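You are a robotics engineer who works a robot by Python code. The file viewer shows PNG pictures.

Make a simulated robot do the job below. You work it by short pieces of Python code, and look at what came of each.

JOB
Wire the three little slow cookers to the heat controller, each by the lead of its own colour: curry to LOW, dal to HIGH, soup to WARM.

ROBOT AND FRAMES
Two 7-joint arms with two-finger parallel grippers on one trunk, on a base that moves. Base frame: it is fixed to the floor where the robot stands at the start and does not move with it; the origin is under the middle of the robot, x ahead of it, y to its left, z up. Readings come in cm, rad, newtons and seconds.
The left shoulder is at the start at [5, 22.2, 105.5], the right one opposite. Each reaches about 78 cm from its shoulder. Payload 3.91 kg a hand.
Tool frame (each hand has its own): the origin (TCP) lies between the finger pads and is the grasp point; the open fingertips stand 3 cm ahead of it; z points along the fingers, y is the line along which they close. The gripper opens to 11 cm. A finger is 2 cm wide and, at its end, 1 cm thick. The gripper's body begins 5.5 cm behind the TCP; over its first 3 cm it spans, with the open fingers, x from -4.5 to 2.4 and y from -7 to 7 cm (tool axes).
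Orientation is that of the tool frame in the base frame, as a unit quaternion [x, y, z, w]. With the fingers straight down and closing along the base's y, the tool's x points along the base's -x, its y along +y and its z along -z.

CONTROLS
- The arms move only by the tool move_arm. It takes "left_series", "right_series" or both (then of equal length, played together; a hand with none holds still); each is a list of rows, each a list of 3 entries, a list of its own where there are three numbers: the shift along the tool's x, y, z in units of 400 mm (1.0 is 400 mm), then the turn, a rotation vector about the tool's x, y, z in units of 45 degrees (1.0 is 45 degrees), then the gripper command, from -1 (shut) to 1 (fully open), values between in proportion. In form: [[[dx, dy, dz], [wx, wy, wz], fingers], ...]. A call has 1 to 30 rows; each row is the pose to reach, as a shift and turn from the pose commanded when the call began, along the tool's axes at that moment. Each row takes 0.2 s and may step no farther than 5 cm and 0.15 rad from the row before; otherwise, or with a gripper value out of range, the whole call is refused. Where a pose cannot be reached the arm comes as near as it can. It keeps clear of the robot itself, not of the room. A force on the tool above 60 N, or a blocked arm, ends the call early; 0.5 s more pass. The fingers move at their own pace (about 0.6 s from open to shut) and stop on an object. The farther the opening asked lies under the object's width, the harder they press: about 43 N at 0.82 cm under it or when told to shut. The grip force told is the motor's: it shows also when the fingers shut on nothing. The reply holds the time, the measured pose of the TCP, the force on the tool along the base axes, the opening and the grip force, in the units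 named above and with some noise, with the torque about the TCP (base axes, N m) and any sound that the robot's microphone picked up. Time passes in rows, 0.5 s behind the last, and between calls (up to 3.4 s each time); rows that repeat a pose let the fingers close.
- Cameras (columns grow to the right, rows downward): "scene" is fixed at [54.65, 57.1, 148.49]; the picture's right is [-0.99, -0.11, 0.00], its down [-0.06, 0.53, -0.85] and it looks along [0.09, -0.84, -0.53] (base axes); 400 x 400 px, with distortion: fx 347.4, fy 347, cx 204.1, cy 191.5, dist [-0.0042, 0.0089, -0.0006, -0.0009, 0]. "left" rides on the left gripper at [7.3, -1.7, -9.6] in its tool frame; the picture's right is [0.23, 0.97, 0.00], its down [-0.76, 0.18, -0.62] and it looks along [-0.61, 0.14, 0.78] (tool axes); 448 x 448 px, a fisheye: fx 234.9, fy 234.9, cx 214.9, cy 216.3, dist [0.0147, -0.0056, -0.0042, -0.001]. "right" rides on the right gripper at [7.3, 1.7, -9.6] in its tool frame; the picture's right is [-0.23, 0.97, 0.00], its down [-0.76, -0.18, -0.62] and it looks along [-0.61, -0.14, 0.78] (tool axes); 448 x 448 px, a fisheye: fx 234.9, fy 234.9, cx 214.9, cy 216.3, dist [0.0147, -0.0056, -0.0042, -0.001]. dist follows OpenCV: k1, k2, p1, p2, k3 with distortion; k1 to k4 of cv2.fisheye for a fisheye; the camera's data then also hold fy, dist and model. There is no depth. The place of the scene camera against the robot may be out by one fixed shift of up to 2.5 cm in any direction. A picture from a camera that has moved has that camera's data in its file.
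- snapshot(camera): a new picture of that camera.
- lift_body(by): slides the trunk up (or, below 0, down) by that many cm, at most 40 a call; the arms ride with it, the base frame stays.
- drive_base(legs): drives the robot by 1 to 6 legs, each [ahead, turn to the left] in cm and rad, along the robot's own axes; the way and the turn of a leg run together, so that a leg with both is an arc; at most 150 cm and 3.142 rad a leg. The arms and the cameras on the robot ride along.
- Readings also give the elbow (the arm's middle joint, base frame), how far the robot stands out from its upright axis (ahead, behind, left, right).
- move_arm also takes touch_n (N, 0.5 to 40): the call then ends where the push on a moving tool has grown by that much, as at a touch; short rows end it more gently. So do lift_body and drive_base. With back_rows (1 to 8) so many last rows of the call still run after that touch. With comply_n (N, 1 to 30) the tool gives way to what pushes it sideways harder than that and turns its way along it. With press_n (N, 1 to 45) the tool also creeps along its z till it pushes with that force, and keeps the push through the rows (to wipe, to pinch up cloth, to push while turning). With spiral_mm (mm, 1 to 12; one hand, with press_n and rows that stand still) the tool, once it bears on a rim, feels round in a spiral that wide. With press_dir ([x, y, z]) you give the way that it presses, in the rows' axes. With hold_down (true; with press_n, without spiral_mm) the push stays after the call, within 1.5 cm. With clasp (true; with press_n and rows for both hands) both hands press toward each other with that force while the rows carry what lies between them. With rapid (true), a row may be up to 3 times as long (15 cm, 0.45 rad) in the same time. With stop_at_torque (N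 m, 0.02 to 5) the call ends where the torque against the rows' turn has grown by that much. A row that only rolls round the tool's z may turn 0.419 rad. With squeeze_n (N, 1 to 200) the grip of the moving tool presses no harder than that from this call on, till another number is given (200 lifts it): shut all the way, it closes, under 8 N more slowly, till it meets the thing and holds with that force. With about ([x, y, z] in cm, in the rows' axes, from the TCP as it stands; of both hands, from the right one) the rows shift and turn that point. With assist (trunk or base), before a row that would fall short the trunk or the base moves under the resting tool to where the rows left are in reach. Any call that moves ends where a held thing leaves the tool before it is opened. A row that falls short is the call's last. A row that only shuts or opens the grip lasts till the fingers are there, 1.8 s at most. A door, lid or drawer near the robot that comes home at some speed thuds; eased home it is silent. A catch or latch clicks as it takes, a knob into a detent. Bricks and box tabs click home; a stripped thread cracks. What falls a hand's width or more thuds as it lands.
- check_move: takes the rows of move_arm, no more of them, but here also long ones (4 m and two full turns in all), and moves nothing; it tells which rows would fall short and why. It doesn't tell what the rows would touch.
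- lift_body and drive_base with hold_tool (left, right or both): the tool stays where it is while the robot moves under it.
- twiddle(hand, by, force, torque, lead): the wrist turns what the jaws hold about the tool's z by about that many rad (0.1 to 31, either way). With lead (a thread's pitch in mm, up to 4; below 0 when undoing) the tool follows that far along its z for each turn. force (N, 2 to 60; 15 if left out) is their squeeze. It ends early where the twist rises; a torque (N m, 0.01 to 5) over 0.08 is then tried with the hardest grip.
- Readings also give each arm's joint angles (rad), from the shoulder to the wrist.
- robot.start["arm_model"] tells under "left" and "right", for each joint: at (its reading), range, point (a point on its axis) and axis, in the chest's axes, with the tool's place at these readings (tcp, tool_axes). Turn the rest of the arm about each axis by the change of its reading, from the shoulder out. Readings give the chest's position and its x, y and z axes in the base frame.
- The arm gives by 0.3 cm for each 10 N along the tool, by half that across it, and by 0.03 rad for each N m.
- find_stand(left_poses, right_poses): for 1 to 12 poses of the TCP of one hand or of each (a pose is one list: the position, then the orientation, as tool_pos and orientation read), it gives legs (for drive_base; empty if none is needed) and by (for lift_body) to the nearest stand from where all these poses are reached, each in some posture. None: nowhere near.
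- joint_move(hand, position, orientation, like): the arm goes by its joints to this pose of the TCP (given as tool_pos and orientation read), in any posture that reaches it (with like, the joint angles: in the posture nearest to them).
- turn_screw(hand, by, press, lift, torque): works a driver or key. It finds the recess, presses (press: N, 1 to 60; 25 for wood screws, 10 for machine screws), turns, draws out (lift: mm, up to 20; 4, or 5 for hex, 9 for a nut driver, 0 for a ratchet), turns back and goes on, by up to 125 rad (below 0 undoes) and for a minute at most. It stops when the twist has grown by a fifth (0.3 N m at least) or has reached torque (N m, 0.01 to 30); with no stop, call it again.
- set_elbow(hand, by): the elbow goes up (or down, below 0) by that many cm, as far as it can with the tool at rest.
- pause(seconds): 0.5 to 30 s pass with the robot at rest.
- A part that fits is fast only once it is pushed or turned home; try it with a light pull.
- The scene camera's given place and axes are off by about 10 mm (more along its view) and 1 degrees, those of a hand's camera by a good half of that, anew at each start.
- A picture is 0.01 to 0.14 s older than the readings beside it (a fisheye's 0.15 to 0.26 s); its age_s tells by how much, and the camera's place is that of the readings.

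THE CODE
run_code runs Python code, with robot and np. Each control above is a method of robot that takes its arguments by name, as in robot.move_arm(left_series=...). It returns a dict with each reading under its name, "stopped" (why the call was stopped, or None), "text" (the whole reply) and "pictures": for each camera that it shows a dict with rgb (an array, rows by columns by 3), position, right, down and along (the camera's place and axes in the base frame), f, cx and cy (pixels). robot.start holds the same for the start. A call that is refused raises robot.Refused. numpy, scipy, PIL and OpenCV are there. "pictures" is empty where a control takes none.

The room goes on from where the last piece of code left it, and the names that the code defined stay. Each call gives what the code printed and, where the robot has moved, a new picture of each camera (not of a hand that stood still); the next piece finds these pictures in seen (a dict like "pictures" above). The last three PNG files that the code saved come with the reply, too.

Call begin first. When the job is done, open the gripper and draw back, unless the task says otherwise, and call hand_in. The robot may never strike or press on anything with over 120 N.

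Request:
begin()

```text
The code runs in /workdir/runs/start0.
time_s: 0.0
left_tool_pos: [40.11, 5.3, 125.82]
left_orientation: [0.0, 1.0, -0.001, 0.001]
left_contact_force: [-0.2, 0.2, 0.7]
left_wrist_torque: [-0.01, 0.01, -0.04]
left_width: 10.98
left_grasp_force: 0.2
left_joint angles: [2.621, 0.042, -2.087, 0.831, -0.522, 2.011, -2.396]
left_elbow: [20.57, 21.95, 130.99]
right_tool_pos: [37.03, -28.38, 121.52]
right_orientation: [0.0, 1.0, 0.0, 0.0]
right_contact_force: [-0.7, 0.2, 0.6]
right_wrist_torque: [0.0, 0.01, -0.01]
right_width: 10.99
right_grasp_force: 0.0
right_joint angles: [-0.265, 2.494, 0.759, 1.377, -0.7, 1.932, -2.672]
right_elbow: [12.97, -38.94, 128.76]
trunk travel left (down, up): [-29.7, 18.5]
robot x, y, heading: [0.1, 0.27, 0.003]
stands out: [44.8, 29.3, 29.3, 46.4]
chest position: [-0.07, -0.02, 105.6]
chest axes: [[1.0, 0.0, 0.0], [0.0, 1.0, 0.0], [0.0, 0.0, 1.0]]
at 0 s; pictures: scene, right, left
```

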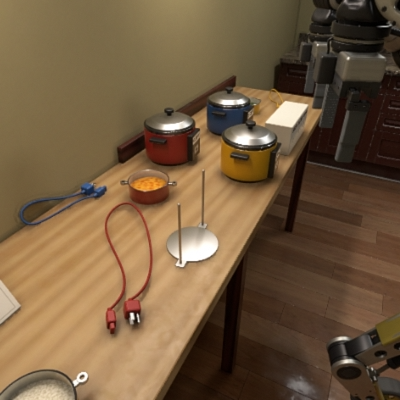

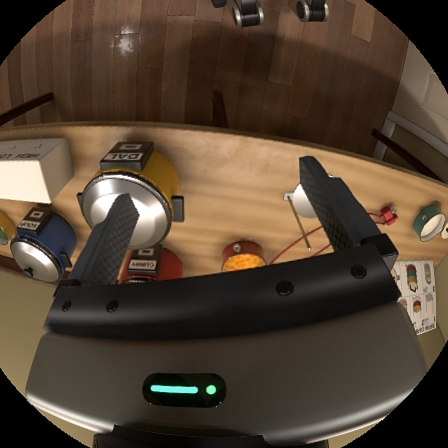

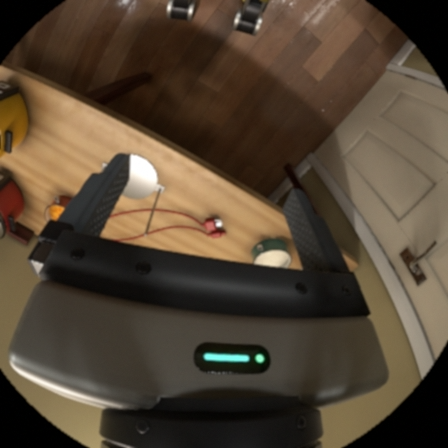

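```python
import cv2, json
from PIL import Image
print(robot.start.keys())
for k,v in robot.start['pictures'].items():
    print(k,{a:(b if a!='rgb' else b.shape) for a,b in v.items()})
print(robot.start['arm_model'])
def save(p,name,s=2.5,crop=None):
    im=p['rgb'] if isinstance(p,dict) else p
    if crop: im=im[crop[1]:crop[3],crop[0]:crop[2]]
    im=cv2.resize(im,None,fx=s,fy=s,interpolation=cv2.INTER_CUBIC)
    Image.fromarray(im).save(name)
P=robot.start['pictures']
save(P['scene'],'a.png',3);save(P['right'],'b.png');save(P['left'],'c.png')
print([x for x in dir(robot) if not x.startswith('_')])
```

```text
dict_keys(['stopped', 'text', 'time_s', 'left_tool_pos', 'left_orientation', 'left_contact_force', 'left_wrist_torque', 'left_width', 'left_grasp_force', 'left_joint angles', 'left_elbow', 'right_tool_pos', 'right_orientation', 'right_contact_force', 'right_wrist_torque', 'right_width', 'right_grasp_force', 'right_joint angles', 'right_elbow', 'trunk travel left (down, up)', 'robot x, y, heading', 'stands out', 'chest position', 'chest axes', 'pictures', 'arm_model'])
scene {'position': array([ 54.65,  57.1 , 148.49]), 'right': array([-0.9942, -0.1073,  0.    ]), 'down': array([-0.057 ,  0.5284, -0.8471]), 'along': array([ 0.0909, -0.8422, -0.5315]), 'f': 347.4, 'cx': 204.1, 'cy': 191.5, 'fy': 347.0, 'dist': array([-0.0042,  0.0089, -0.0006, -0.0009,  0.    ]), 'model': 'radial', 'age_s': 0.018, 'rgb': (400, 400, 3)}
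right {'position': array([ 29.87, -26.71, 131.08]), 'right': array([0.2277, 0.9737, 0.0016]), 'down': array([ 0.7613, -0.1791,  0.6232]), 'along': array([ 0.6072, -0.1407, -0.782 ]), 'f': 234.9, 'cx': 214.9, 'cy': 216.3, 'fy': 234.9, 'dist': array([ 0.0147, -0.0056, -0.0042, -0.001 ]), 'model': 'fisheye', 'age_s': 0.184, 'rgb': (448, 448, 3)}
left {'position': array([ 32.67,   3.6 , 135.36]), 'right': array([-0.227 ,  0.9739, -0.0017]), 'down': array([0.7605, 0.1783, 0.6245]), 'along': array([ 0.6085,  0.1404, -0.781 ]), 'f': 234.9, 'cx': 214.9, 'cy': 216.3, 'fy': 234.9, 'dist': array([ 0.0147, -0.0056, -0.0042, -0.001 ]), 'model': 'fisheye', 'age_s': 0.187, 'rgb': (448, 448, 3)}
{'left': {'at': [2.62096, 0.04206, -2.08811, 0.83025, -0.5215, 2.00992, -2.39704], 'range': [[-1.15192, 2.96706], [-0.40143, 2.56563], [-2.56563, 2.56563], [0.03491, 2.51327], [-2.86234, 2.86234], [-2.00713, 2.00713], [-3.00197, 3.00197]], 'point': [[5.0, 15.78, 0.0], [5.0, 22.22, 0.0], [9.44, 22.6, 7.74], [20.68, 21.74, 25.37], [26.95, 17.32, 30.87], [39.98, 5.33, 39.22], [39.98, 5.32, 33.72]], 'axis': [[0.0, -1.0, 0.0], [-0.8675, 0.0, 0.4974], [-0.497, -0.042, -0.8668], [0.7437, 0.4941, -0.4503], [-0.6653, 0.6127, -0.4266], [0.6773, 0.7357, 0.0003], [-0.0014, 0.0008, 1.0]], 'slides': [False, False, False, False, False, False, False], 'tcp': [40.0, 5.31, 20.22], 'tool_axes': [[-1.0, -0.0005, -0.0014], [-0.0005, 1.0, -0.0008], [0.0014, -0.0008, -1.0]]}, 'right': {'at': [-0.26564, 2.49442, 0.75852, 1.37759, -0.70005, 1.93208, -2.67227], 'range': [[-1.15192, 2.96706], [-0.40143, 2.56563], [-2.56563, 2.56563], [0.03491, 2.51327], [-2.86234, 2.86234], [-2.00713, 2.00713], [-3.00197, 3.00197]], 'point': [[5.0, -15.78, 0.0], [5.0, -22.22, 0.0], [6.87, -27.61, 6.87], [12.85, -39.07, 23.33], [20.64, -36.57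, 28.02], [36.99, -28.29, 34.94], [36.99, -28.29, 29.44]], 'axis': [[0.0, -1.0, 0.0], [-0.9649, 0.0, 0.2626], [0.2095, -0.6029, 0.7698], [-0.5488, 0.5791, 0.6029], [0.8345, 0.4228, 0.3534], [-0.4521, 0.892, 0.0003], [-0.0001, 0.0003, -1.0]], 'slides': [False, False, False, False, False, False, False], 'tcp': [36.98, -28.28, 15.94], 'tool_axes': [[-1.0, 0.0001, 0.0001], [0.0001, 1.0, 0.0003], [-0.0001, 0.0003, -1.0]]}}
['Refused', 'start']
at 0 s; pictures: a.png, b.png, c.png
```

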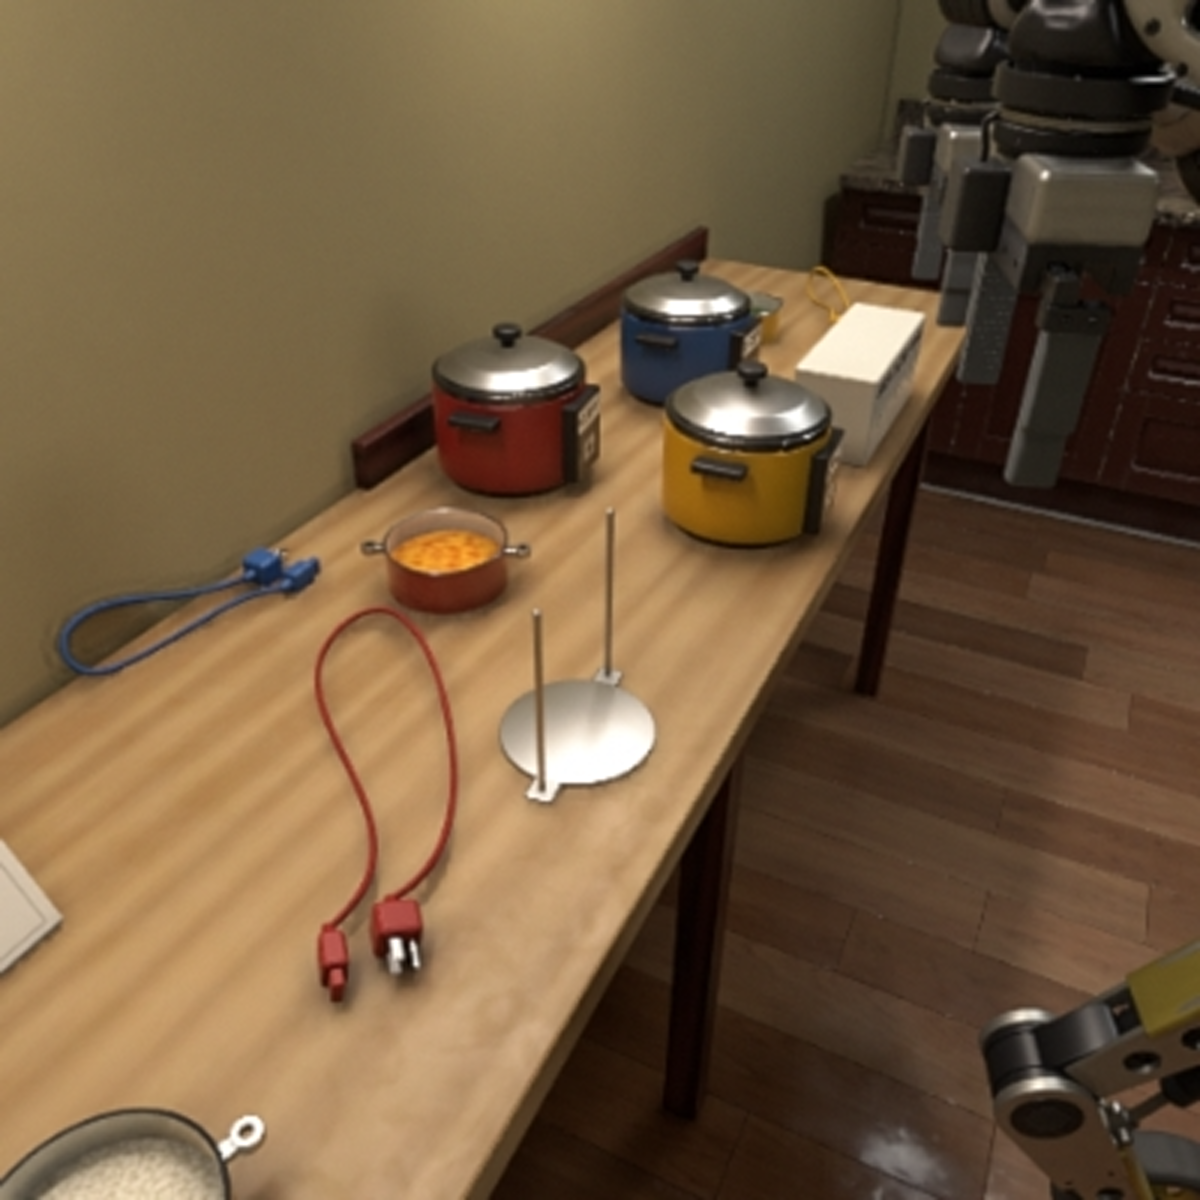

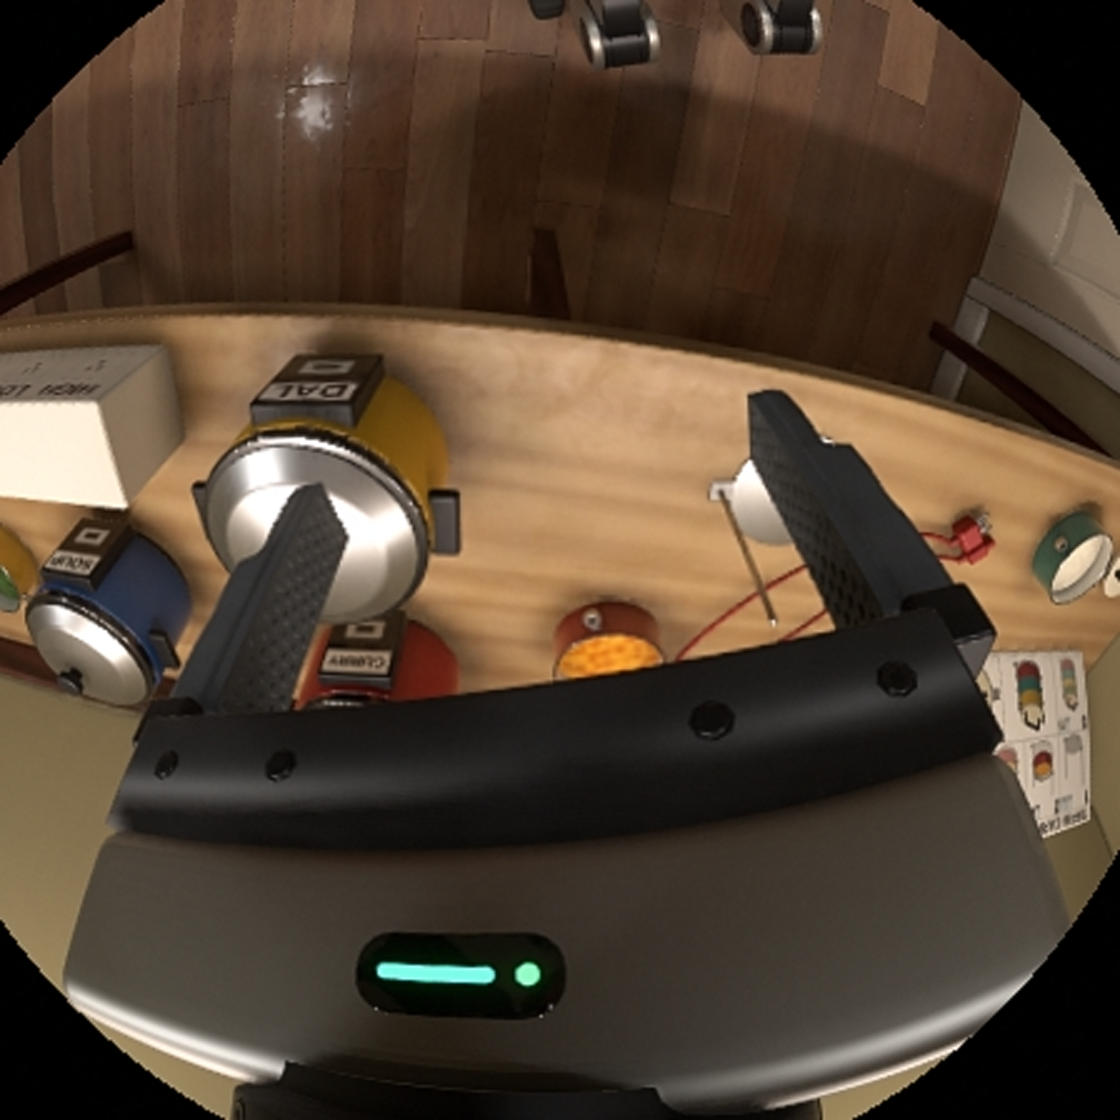

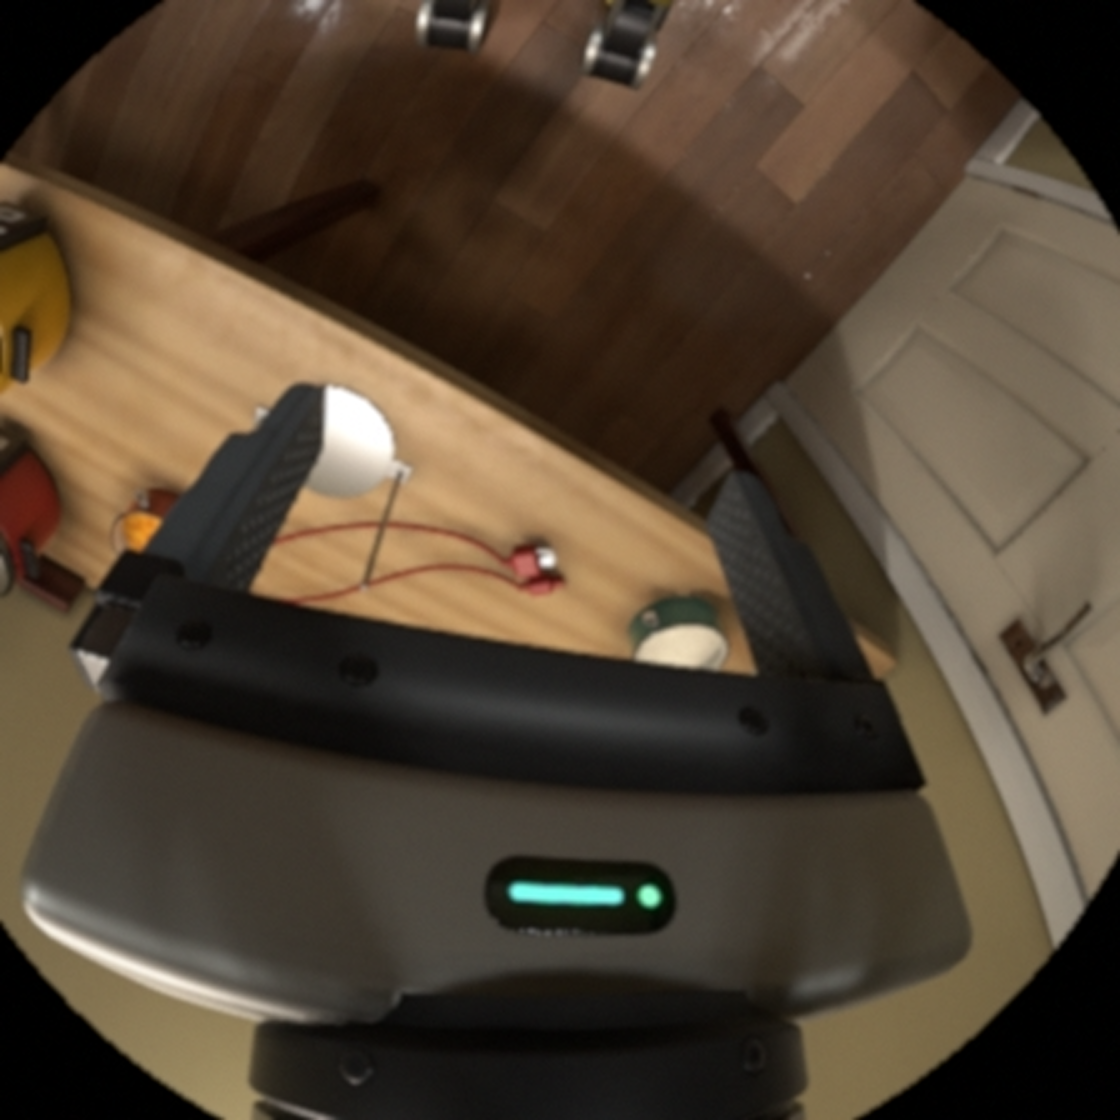

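```python
from scipy.spatial.transform import Rotation as Rot
from scipy.optimize import least_squares
np.set_printoptions(precision=3,suppress=True,linewidth=160)
def camR(p): return np.array([p['right'],p['down'],p['along']],float).T
def ray(p,u,v):
    K=np.array([[p['f'],0,p['cx']],[0,p['fy'],p['cy']],[0,0,1.]])
    if p['model']=='fisheye':
        x=(u-p['cx'])/p['f'];y=(v-p['cy'])/p['fy'];td=np.hypot(x,y);t=td;k=p['dist']
        for _ in range(20): t=td/(1+k[0]*t**2+k[1]*t**4+k[2]*t**6+k[3]*t**8)
        d=np.array([np.sin(t)*x/max(td,1e-9),np.sin(t)*y/max(td,1e-9),np.cos(t)])
    else:
        q=cv2.undistortPoints(np.array([[[u,v]]],float),K,np.array(p['dist']))[0,0]
        d=np.array([q[0],q[1],1.]);d/=np.linalg.norm(d)
    d=camR(p)@d
    return np.array(p['position'],float),d/np.linalg.norm(d)
def proj(p,X):
    X=np.asarray(X,float);c=(X-p['position'])@camR(p)
    if p['model']=='fisheye':
        r=np.hypot(c[...,0],c[...,1]);t=np.arctan2(r,c[...,2]);k=p['dist']
        td=t*(1+k[0]*t**2+k[1]*t**4+k[2]*t**6+k[3]*t**8);s=td/np.maximum(r,1e-9)
        return np.stack([p['cx']+p['f']*c[...,0]*s,p['cy']+p['fy']*c[...,1]*s],-1)
    x=c[...,0]/c[...,2];y=c[...,1]/c[...,2];k=p['dist'];r2=x*x+y*y;g=1+k[0]*r2+k[1]*r2**2+k[4]*r2**3
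    xd=x*g+2*k[2]*x*y+k[3]*(r2+2*x*x);yd=y*g+k[2]*(r2+2*y*y)+2*k[3]*x*y
    return np.stack([p['cx']+p['f']*xd,p['cy']+p['fy']*yd],-1)
def tri(obs):
    A=np.zeros((3,3));b=np.zeros(3)
    for p,u,v in obs:
        o,d=ray(p,u,v);M=np.eye(3)-np.outer(d,d);A+=M;b+=M@o
    X=np.linalg.solve(A,b)
    return X,[round(float(np.linalg.norm(proj(p,X)-[u,v])),1) for p,u,v in obs]
def onz(p,u,v,z):
    o,d=ray(p,u,v);return o+d*(z-o[2])/d[2]
def up(u,v,s,c=(0,0)): return ((u+.5)/s-.5+c[0],(v+.5)/s-.5+c[1])
S,R_,L_=P['scene'],P['right'],P['left']
print('pin base near',tri([(S,*up(609,678,3)),(R_,*up(720,490,2.5))]))
print('pin base far',tri([(S,*up(542,793,3)),(L_,*up(401,470,2.5))]))
print('pin top',tri([(S,*up(610,511,3)),(R_,*up(773,622,2.5))]))
print('pin top2',tri([(S,*up(537,612,3)),(L_,*up(366,586,2.5))]))
print('red plug',tri([(S,*up(398,920,3)),(R_,*up(968,535,2.5)),(L_,*up(527,565,2.5))]))
print('soup knob',tri([(S,*up(688,268,3)),(R_,*up(70,683,2.5))]))
print('box corner',tri([(S,*up(878,383,3)),(R_,*up(100,402,2.5))]))
print('box corner',tri([(S,*up(797,368,3)),(R_,*up(127,505,2.5))]))
print('box corner b',tri([(S,*up(865,466,3)),(R_,*up(163,345,2.5))]))
```

```text
pin base near (array([ 62.029, -17.614,  89.25 ]), [5.2, 6.3])
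pin base far (array([65.875, -3.44 , 87.823]), [6.5, 6.5])
pin top (array([ 61.936, -17.845, 106.01 ]), [6.8, 9.9])
pin top2 (array([ 65.506,  -3.08 , 105.275]), [9.0, 10.2])
red plug (array([72.996, 11.512, 89.52 ]), [8.9, 3.2, 3.9])
soup knob (array([ 58.642, -82.383, 106.854]), [7.1, 10.5])
box corner (array([ 35.765, -55.848, 103.917]), [4.1, 9.0])
box corner (array([ 44.226, -61.136, 102.602]), [5.7, 11.1])
box corner b (array([ 35.618, -57.724,  92.866]), [3.6, 6.6])
at 0 s; pictures: none, as the robot has not moved
```

```python
def topview(p,z,x0,x1,y0,y1,res=0.15,grid=10):
    xs=np.arange(x1,x0,-res);ys=np.arange(y1,y0,-res)
    X,Y=np.meshgrid(xs,ys,indexing='ij')
    uv=proj(p,np.stack([X,Y,np.full_like(X,z)],-1)).astype(np.float32)
    im=cv2.remap(p['rgb'],uv[...,0],uv[...,1],cv2.INTER_CUBIC)
    if grid:
        for x in np.arange(np.ceil(x0/grid)*grid,x1,grid):
            r=int(round((x1-x)/res));cv2.line(im,(0,r),(im.shape[1],r),(0,255,255),1);cv2.putText(im,'%g'%x,(2,r-2),0,0.45,(255,255,255),1)
        for y in np.arange(np.ceil(y0/grid)*grid,y1,grid):
            c=int(round((y1-y)/res));cv2.line(im,(c,0),(c,im.shape[0]),(0,255,255),1);cv2.putText(im,'%g'%y,(c+2,12),0,0.45,(255,255,255),1)
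    return im
Image.fromarray(topview(S,89,0,130,-150,50,0.17)).save('a.png')
Image.fromarray(topview(R_,89,0,130,-150,50,0.17)).save('b.png')
last=dict(robot.start)
def upd(r):
    for k,v in r.items():
        if k!='pictures': last[k]=v
    return r
def pose(h):
    return np.array(last[h+'_tool_pos'],float),Rot.from_quat(last[h+'_orientation']).as_matrix()
print(last['text'])
print(type(last['left_orientation']),last['left_orientation'],last['right_tool_pos'])
```

```text
time_s: 0.0
left_tool_pos: [40.11, 5.3, 125.82]
left_orientation: [0.0, 1.0, -0.001, 0.001]
left_contact_force: [-0.2, 0.2, 0.7]
left_wrist_torque: [-0.01, 0.01, -0.04]
left_width: 10.98
left_grasp_force: 0.2
left_joint angles: [2.621, 0.042, -2.087, 0.831, -0.522, 2.011, -2.396]
left_elbow: [20.57, 21.95, 130.99]
right_tool_pos: [37.03, -28.38, 121.52]
right_orientation: [0.0, 1.0, 0.0, 0.0]
right_contact_force: [-0.7, 0.2, 0.6]
right_wrist_torque: [0.0, 0.01, -0.01]
right_width: 10.99
right_grasp_force: 0.0
right_joint angles: [-0.265, 2.494, 0.759, 1.377, -0.7, 1.932, -2.672]
right_elbow: [12.97, -38.94, 128.76]
trunk travel left (down, up): [-29.7, 18.5]
robot x, y, heading: [0.1, 0.27, 0.003]
stands out: [44.8, 29.3, 29.3, 46.4]
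chest position: [-0.07, -0.02, 105.6]
chest axes: [[1.0, 0.0, 0.0], [0.0, 1.0, 0.0], [0.0, 0.0, 1.0]]
<class 'list'> [0.0, 1.0, -0.001, 0.001] [37.03, -28.38, 121.52]
at 0 s; pictures: a.png, b.png
```

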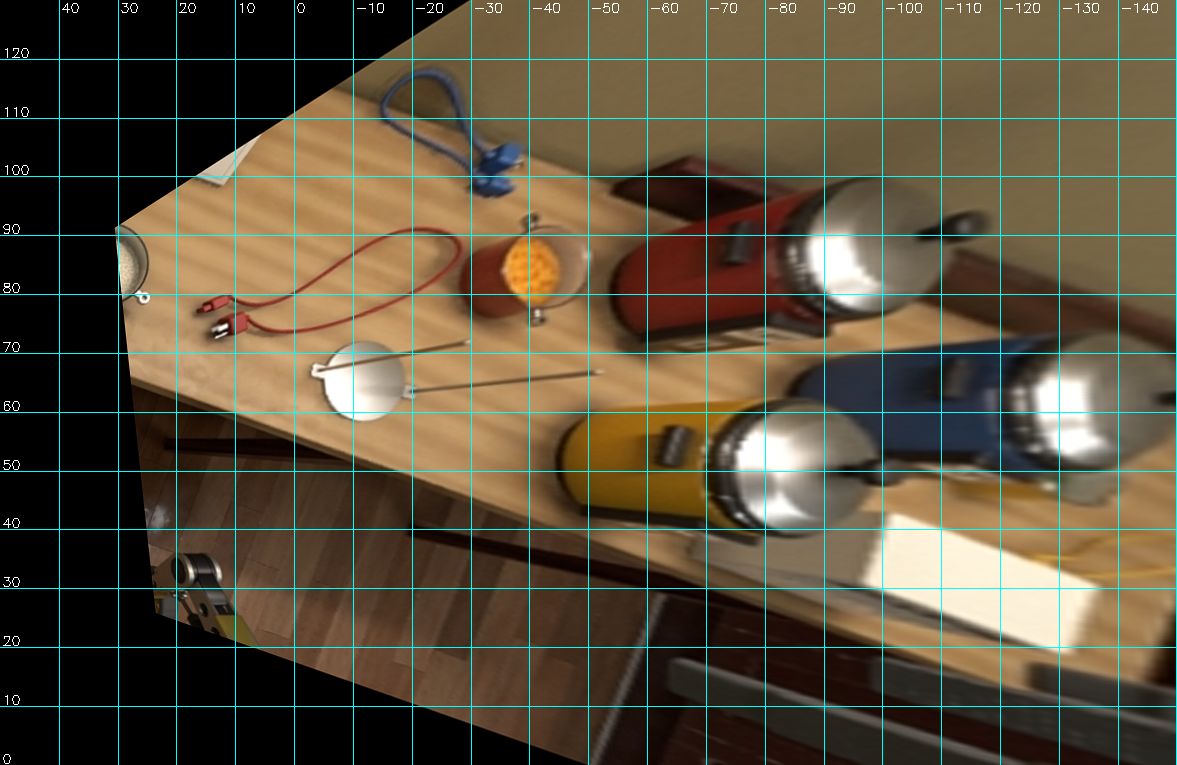

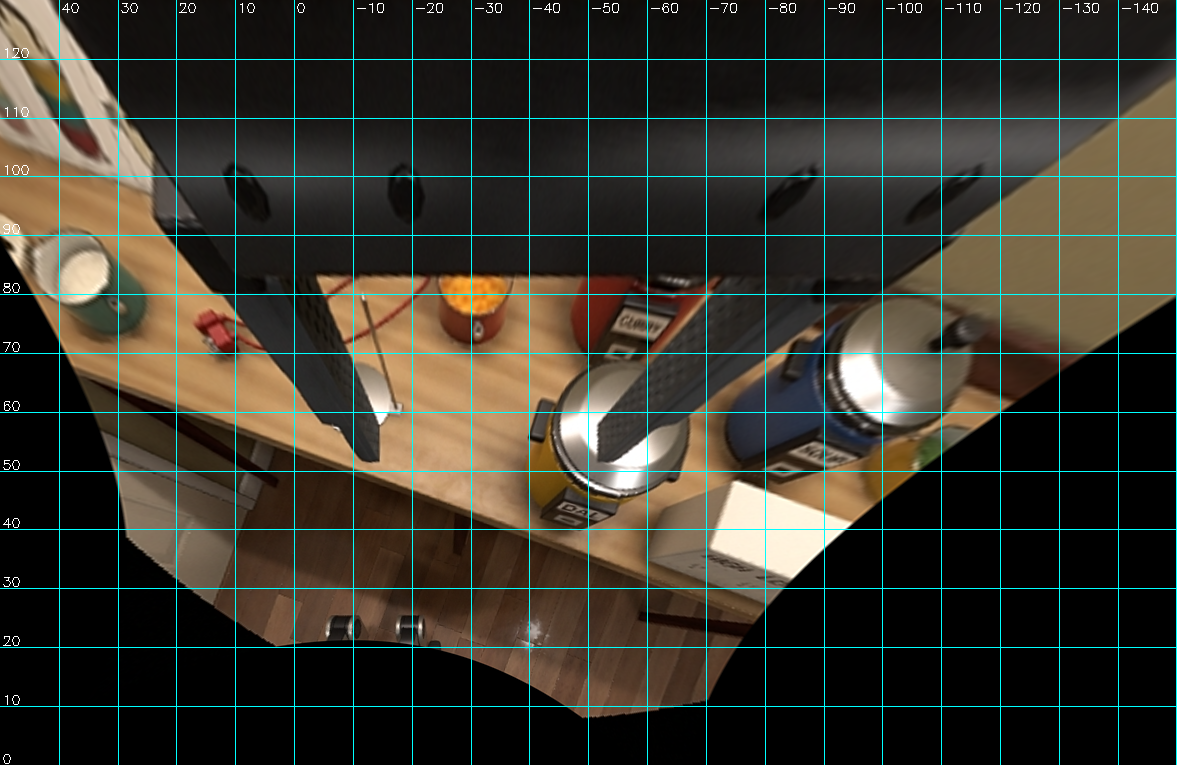

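```python
def ori(yaw,pitch,roll=0):
    y,p=np.radians([yaw,pitch])
    z=np.array([np.cos(p)*np.cos(y),np.cos(p)*np.sin(y),-np.sin(p)]);x=np.array([np.sin(p)*np.cos(y),np.sin(p)*np.sin(y),np.cos(p)])
    return np.array([x,np.cross(z,x),z]).T@Rot.from_euler('z',roll,degrees=True).as_matrix()
G={'left':1.0,'right':1.0}
def gw(w): return float(np.clip(w/5.5-1,-1,1))
def rows_to(h,wps,step=3.0,astep=0.12,g=None,base=None):
    p0,R0=base if base is not None else pose(h)
    g=G[h] if g is None else g
    rows=[];pa,Ra=p0,R0
    for pb,Rb in wps:
        pb=pa if pb is None else np.array(pb,float);Rb=Ra if Rb is None else Rb
        rv=Rot.from_matrix(Ra.T@Rb).as_rotvec()
        n=max(1,int(np.ceil(max(np.linalg.norm(pb-pa)/step,np.linalg.norm(rv)/astep)-1e-6)))
        for i in range(1,n+1):
            p=pa+(pb-pa)*i/n;R=Ra@Rot.from_rotvec(rv*i/n).as_matrix()
            rows.append((p,R))
        pa,Ra=pb,Rb
    return rows
def enc(poses,p0,R0,g):
    return [[(R0.T@(p-p0)/40).tolist(),(Rot.from_matrix(R0.T@R).as_rotvec()/(np.pi/4)).tolist(),float(g)] for p,R in poses]
def brief(h,r=None):
    r=r or last
    p,R=pose(h);z=R[:,2]
    print(h,'pos',p,'yaw %.1f pitch %.1f'%(np.degrees(np.arctan2(z[1],z[0])),np.degrees(-np.arcsin(z[2]))),'F',r[h+'_contact_force'],'T',r[h+'_wrist_torque'],'w',r[h+'_width'],r[h+'_grasp_force'],'q',r[h+'_joint angles'],'elb',r[h+'_elbow'],'stop',r['stopped'])
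KN=['time_s','left_','right_','trunk travel','robot x','stands out','chest']
def extra(r):
    for l in r['text'].split('\n'):
        if l.strip() and not any(l.startswith(k) for k in KN): print('  >>',l)
def go(h,wps,step=3.0,astep=0.12,g=None,quiet=False,**kw):
    if g is not None: G[h]=g
    poses=rows_to(h,wps,step,astep)
    p0,R0=pose(h)
    while poses:
        k=len(poses)
        n=int(np.ceil(k/np.ceil(k/30)))
        ch=poses[:n];
        # keep each call's total turn under pi
        for i,(p,R) in enumerate(ch):
            if Rot.from_matrix(R0.T@R).magnitude()>2.9: ch=ch[:i];break
        poses=poses[len(ch):]
        r=upd(robot.move_arm(**{h+'_series':enc(ch,p0,R0,G[h])},**kw));extra(r)
        if r['stopped']: break
        p0,R0=ch[-1]
        if np.linalg.norm(pose(h)[0]-p0)>1.5: print('OFF by',pose(h)[0]-p0);break
    if not quiet: brief(h)
    return r
def chk(h,wps):
    p0,R0=pose(h);poses=rows_to(h,wps,12,0.5)
    r=robot.check_move(**{h+'_series':enc(poses[:30],p0,R0,G[h])});print(r['text'] if isinstance(r,dict) else r);return r
PICS={}
def snap(c,name=None):
    r=robot.snapshot(camera=c);p=r['pictures'][c]
    if name: PICS[name]=p
    return p
p,R=pose('right')
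Rz=lambda a:Rot.from_euler('z',a,degrees=True).as_matrix()
chk('right',[(None,R@Rz(90)),([40,-30,125],ori(-20,80)),([40,-35,125],ori(-20,30))])
```

```text
right hand would fall short: row 8, 9, 10 (row 8: joint 2, 6 at its end (1 is at the shoulder); short by 0.9 cm and 3.386 rad; another posture of the arm reaches the last pose; with assist the robot looks for a place from which the rows are in reach)
at 0 s; pictures: scene
```

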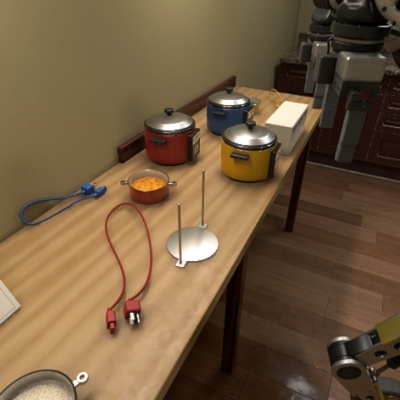

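```python
AM=robot.start['arm_model']
def fk(h,q,full=False):
    m=AM[h];R=np.eye(3);t=np.zeros(3);pts=[];axs=[]
    for i in range(7):
        a=np.array(m['axis'][i]);a=a/np.linalg.norm(a);c=np.array(m['point'][i])
        pts.append(R@c+t);axs.append(R@a)
        Ri=Rot.from_rotvec(a*(q[i]-m['at'][i])).as_matrix()
        t=R@(c-Ri@c)+t;R=R@Ri
    p=R@np.array(m['tcp'])+t;Rt=R@np.array(m['tool_axes']).T
    return (p,Rt,np.array(pts),np.array(axs)) if full else (p,Rt)
def chest(): return np.array(last['chest position'],float),np.array(last['chest axes'],float).T
def ik(h,p,R,q0,ch=None,w=0.02):
    c,C=ch or chest();pl=C.T@(np.array(p)-c);Rl=C.T@R;rg=np.array(AM[h]['range'])
    q0=np.clip(q0,rg[:,0]+1e-3,rg[:,1]-1e-3)
    def f(q):
        a,B=fk(h,q);return np.r_[a-pl,30*Rot.from_matrix(Rl.T@B).as_rotvec(),w*(q-q0)]
    s=least_squares(f,q0,bounds=(rg[:,0],rg[:,1]),max_nfev=60)
    return s.x,np.linalg.norm(s.fun[:6])
for h in ('left','right'):
    c,C=chest();p,R=fk(h,last[h+'_joint angles']);print(C@p+c,last[h+'_tool_pos'])
    p,R,pts,axs=fk(h,np.zeros(7),True);print(p,R,pts,axs,sep='\n')
def enc(poses,p0,R0,g):
    out=[];prev=np.zeros(3)
    for p,R in poses:
        rv=Rot.from_matrix(R0.T@R).as_rotvec();n=np.linalg.norm(rv)
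        if n>1e-6:
            alt=rv*(n-2*np.pi)/n
            if np.linalg.norm(alt-prev)<np.linalg.norm(rv-prev): rv=alt
        prev=rv
        out.append([(R0.T@(p-p0)/40).tolist(),(rv/(np.pi/4)).tolist(),float(g)])
    return out
r=upd(robot.lift_body(by=10));extra(r);brief('right');print(last['stands out'],last['chest position'])
p,R=pose('right')
chk('right',[(None,R@Rz(90)),(None,R@Rz(180))])
```

```text
[ 39.895   5.282 125.815] [40.11, 5.3, 125.82]
[  5.006  22.23  -77.565]
[[-1. -0.  0.]
 [-0.  1. -0.]
 [-0. -0. -1.]]
[[  5.     15.78    0.   ]
 [  5.     22.22    0.   ]
 [  4.998  22.224  -8.931]
 [  6.993  22.229 -29.762]
 [  4.998  22.227 -38.988]
 [  5.001  22.22  -58.565]
 [  5.004  22.229 -64.065]]
[[ 0. -1.  0.]
 [ 1.  0.  0.]
 [-0.  0.  1.]
 [ 0. -1. -0.]
 [-0. -0.  1.]
 [ 0. -1. -0.]
 [-0.  0.  1.]]
[ 36.904 -28.304 121.578] [37.03, -28.38, 121.52]
[  4.985 -22.208 -77.568]
[[-1. -0. -0.]
 [-0.  1. -0.]
 [ 0. -0. -1.]]
[[  5.    -15.78    0.   ]
 [  5.    -22.22    0.   ]
 [  5.    -22.213  -8.93 ]
 [  6.998 -22.219 -29.763]
 [  4.994 -22.219 -38.978]
 [  4.996 -22.215 -58.568]
 [  4.996 -22.214 -64.068]]
[[ 0. -1.  0.]
 [-1.  0.  0.]
 [-0. -0. -1.]
 [-0. -1.  0.]
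 [-0.  0. -1.]
 [-0. -1. -0.]
 [-0. -0. -1.]]
right pos [ 37.07 -28.47 131.4 ] yaw 0.0 pitch 90.0 F [0.0, -0.4, 0.3] T [0.02, -0.01, 0.0] w 10.99 0.1 q [-0.267, 2.496, 0.763, 1.372, -0.702, 1.937, -2.674] elb [13.02, -38.97, 138.82] stop None
[44.8, 29.3, 29.3, 46.4] [0.07, -0.16, 115.4]
every row is in reach
at 2 s; pictures: scene, right, left
```

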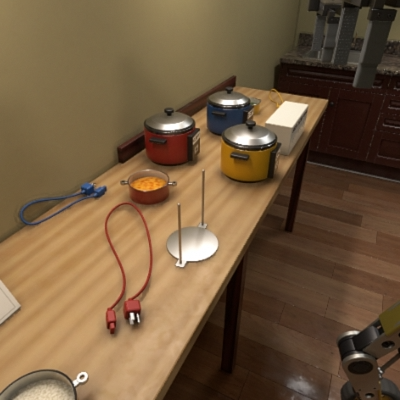

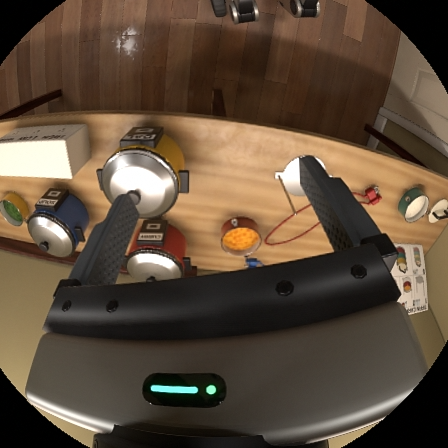

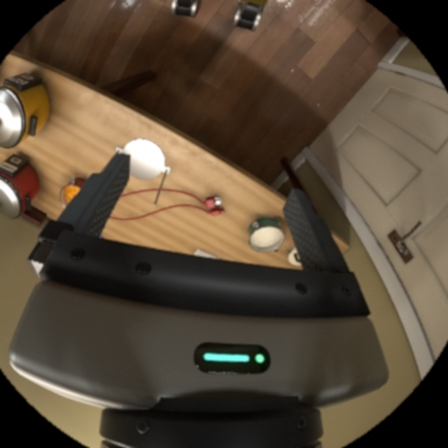

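```python
PICS['r0']=P['right'];PICS['l0']=P['left'];PICS['r1']=seen['right'];PICS['l1']=seen['left']
rng=np.random.default_rng(0)
def margin(h,q):
    rg=np.array(AM[h]['range']);return np.minimum(q-rg[:,0],rg[:,1]-q)
def iks(h,p,R,ch=None,n=25,show=5):
    rg=np.array(AM[h]['range']);out=[];c,C=ch or chest()
    for i in range(n):
        q,e=ik(h,p,R,rng.uniform(rg[:,0],rg[:,1])*0.7,ch,w=0.002)
        if e<0.1: out.append((margin(h,q).min(),q,C@fk(h,q,True)[2][3]+c))
    out.sort(key=lambda t:-t[0])
    for m,q,e in out[:show]: print('%.2f'%m,q,e)
    return out
o=iks('right',[45,-40,125],ori(-20,35),show=10)
print()
o=iks('left',[35,25,120],ori(-20,35),show=10)
```

```text
0.50 [-0.024  1.958  0.541  2.009 -1.776  1.268  0.999] [  7.075 -49.548 127.548]
0.45 [ 0.13   2.117  0.287  2.009  1.462 -1.092 -2.113] [  4.902 -47.524 131.445]
0.44 [-0.715  1.804  1.374  2.009 -1.922  1.52   0.926] [ 11.115 -50.89  121.755]
0.38 [ 0.163  2.188  0.211  2.009  1.503 -1.017 -2.105] [  4.154 -46.422 133.029]
0.18 [ 1.378  1.178 -0.529  2.009  0.989 -1.832 -2.373] [ 17.491 -49.493 114.723]
0.15 [ 1.344  1.154 -0.48   2.01  -2.174  1.856  0.752] [ 18.027 -49.224 114.223]
0.10 [ 1.283  1.097 -0.383  2.01  -2.225  1.908  0.713] [ 19.252 -48.526 113.129]
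0.06 [ 1.498 -0.284  0.691  2.009 -0.871 -1.95   2.29 ] [ 34.035 -15.273 114.817]
0.06 [ 1.557 -0.346  0.765  2.009  2.199  1.883 -0.908] [ 33.556 -13.586 116.421]
0.05 [ 1.559 -0.348  0.768  2.009 -0.944 -1.88   2.232] [ 33.538 -13.534 116.474]

0.05 [ 1.843  1.552 -1.048  2.462 -1.503  1.273  0.671] [  6.988  51.785 116.982]
0.05 [ 1.634  1.549 -0.836  2.462 -1.504  1.278  0.671] [  7.094  51.783 116.878]
0.05 [ 1.417  1.543 -0.617  2.462 -1.507  1.286  0.672] [  7.259  51.779 116.718]
0.05 [ 0.623  2.296 -0.128  2.462 -1.088  0.543  0.416] [ -4.736  44.484 132.454]
0.05 [ 0.648  2.155 -0.091  2.462 -1.218  0.676  0.519] [ -3.176  46.971 129.588]
0.05 [ 0.668  2.022 -0.055  2.462 -1.307  0.807  0.581] [ -1.34   48.89  126.751]
0.05 [ 0.924  1.415 -0.072  2.462 -1.551  1.422  0.678] [ 10.07   51.438 114.123]
0.05 [ 0.922  1.409 -0.068  2.462 -1.552  1.427  0.678] [ 10.179  51.415 114.028]
0.05 [ 0.92   1.088  0.063  2.462 -1.656  1.758  0.667] [ 17.166  48.486 108.688]
0.05 [ 0.102  1.596  0.682  2.462 -1.493  1.243  0.669] [  6.401  51.78  117.565]
at 2 s; pictures: none, as the robot has not moved
```

```python
p,R=pose('right')
go('right',[(None,R@Rz(90)),([40,-33,131],R@Rz(170))],astep=0.14)
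chk('right',[([46,-42,130],ori(-30,35))])
go('right',[([46,-42,130],ori(-30,35))])
p=snap('right','r2');save(p,'a.png')
```

```text
>> right joints allow a turn about the tool's z of: [2.967, -2.967]
  >> right joints allow a turn about the tool's z of: [2.967, -3.142]
right pos [ 39.83 -32.98 131.2 ] yaw -175.0 pitch 89.9 F [-0.2, -0.7, 0.5] T [0.0, 0.0, -0.01] w 10.99 0.1 q [-0.29, 2.536, 0.586, 1.223, -0.705, 1.909, 0.077] elb [13.4, -38.39, 139.22] stop None
every row is in reach
  >> right joints allow a turn about the tool's z of: [1.92, -4.014]
right pos [ 45.99 -41.87 129.94] yaw -30.1 pitch 34.9 F [0.6, 0.4, 0.2] T [-0.02, 0.02, 0.01] w 10.99 0.0 q [0.054, 2.304, 0.323, 1.82, -1.573, 1.133, 1.07] elb [5.75, -43.86, 135.94] stop None
at 10 s; pictures: scene, right, a.png
```

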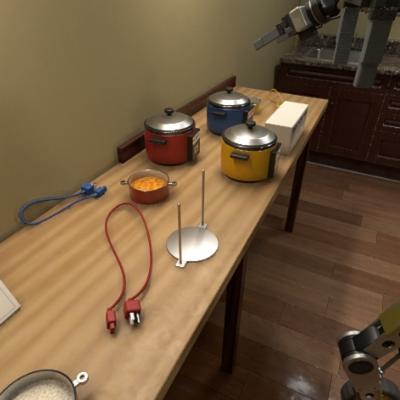

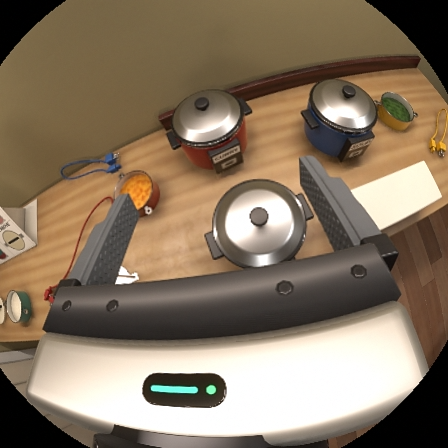

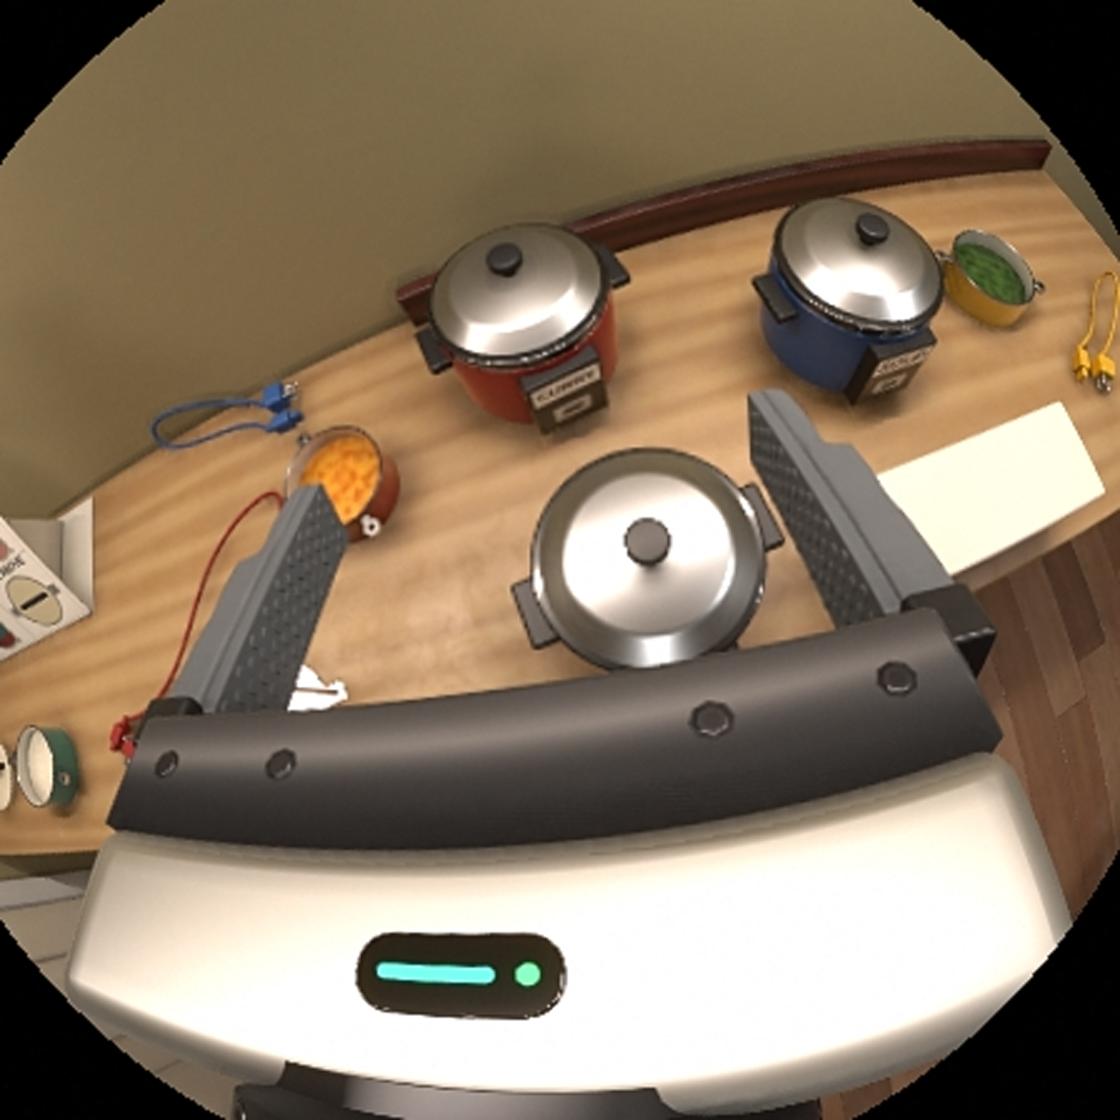

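```python
PICS['r2']['tool']=pose('right')
def snap(c,name=None):
    r=robot.snapshot(camera=c);p=r['pictures'][c]
    if c+'_tool_pos' in r: upd(r)
    if c!='scene': p['tool']=pose(c);p['w']=last[c+'_width']
    p['cam']=c
    if name: PICS[name]=p
    return p
r=robot.snapshot(camera='right');print(r.keys(),r['text']);print({k:v for k,v in r['pictures']['right'].items() if k!='rgb'})
r=robot.snapshot(camera='right');print({k:v for k,v in r['pictures']['right'].items() if k!='rgb'})
chk('right',[([32,-62,125],ori(-55,25))])
chk('right',[([32,-62,125],ori(-55,25)),([20,-75,122],ori(-55,20))])
```

```text
dict_keys(['stopped', 'text', 'taken', 'pictures']) taken
{'position': array([ 42.04, -41.47, 141.44]), 'right': array([-0.6  , -0.778, -0.188]), 'down': array([-0.73 ,  0.628, -0.268]), 'along': array([ 0.327, -0.023, -0.945]), 'f': 234.9, 'cx': 214.9, 'cy': 216.3, 'fy': 234.9, 'dist': array([ 0.015, -0.006, -0.004, -0.001]), 'model': 'fisheye', 'age_s': 0.174}
{'position': array([ 42.04, -41.47, 141.44]), 'right': array([-0.6  , -0.778, -0.188]), 'down': array([-0.73 ,  0.628, -0.268]), 'along': array([ 0.327, -0.023, -0.945]), 'f': 234.9, 'cx': 214.9, 'cy': 216.3, 'fy': 234.9, 'dist': array([ 0.015, -0.006, -0.004, -0.001]), 'model': 'fisheye', 'age_s': 0.174}
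every row is in reach
every row is in reach
at 10 s; pictures: scene
```

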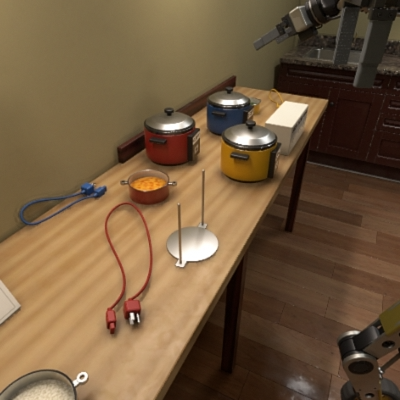

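```python
def snap(c,name=None,n=3):
    ims=[]
    for i in range(n):
        p=robot.snapshot(camera=c)['pictures'][c];ims.append(p['rgb'].astype(np.float32))
    p=dict(p);p['rgb']=np.clip(np.mean(ims,0)+.5,0,255).astype(np.uint8);p['noise']=float(np.std(ims[0]-ims[-1]))
    if c!='scene': p['tool']=pose(c);p['w']=last[c+'_width']
    p['cam']=c
    if name: PICS[name]=p
    return p
p=snap('right','r2');print(p['noise'])
go('right',[([34,-60,126],ori(-50,25))]);p=snap('right','r3');save(p,'a.png')
go('right',[([18,-76,122],ori(-55,15))]);p=snap('right','r4');save(p,'b.png')
```

```text
1.7427411079406738
  >> right joints allow a turn about the tool's z of: [2.094, -4.189]
right pos [ 33.85 -60.19 125.97] yaw -50.0 pitch 25.2 F [0.3, 0.3, -0.5] T [0.01, 0.01, 0.01] w 10.99 0.0 q [0.838, 2.145, -0.506, 1.976, -2.012, 1.136, 1.086] elb [-5.38, -47.67, 127.16] stop None
  >> right joints allow a turn about the tool's z of: [2.793, -4.363]
right pos [ 18.14 -75.68 122.08] yaw -55.2 pitch 14.7 F [0.2, -0.9, -1.1] T [-0.02, 0.0, 0.0] w 10.99 0.1 q [1.26, 2.428, -1.183, 1.777, -2.073, 0.531, 0.794] elb [-15.13, -43.14, 122.86] stop None
at 14 s; pictures: scene, right, a.png, b.png
```

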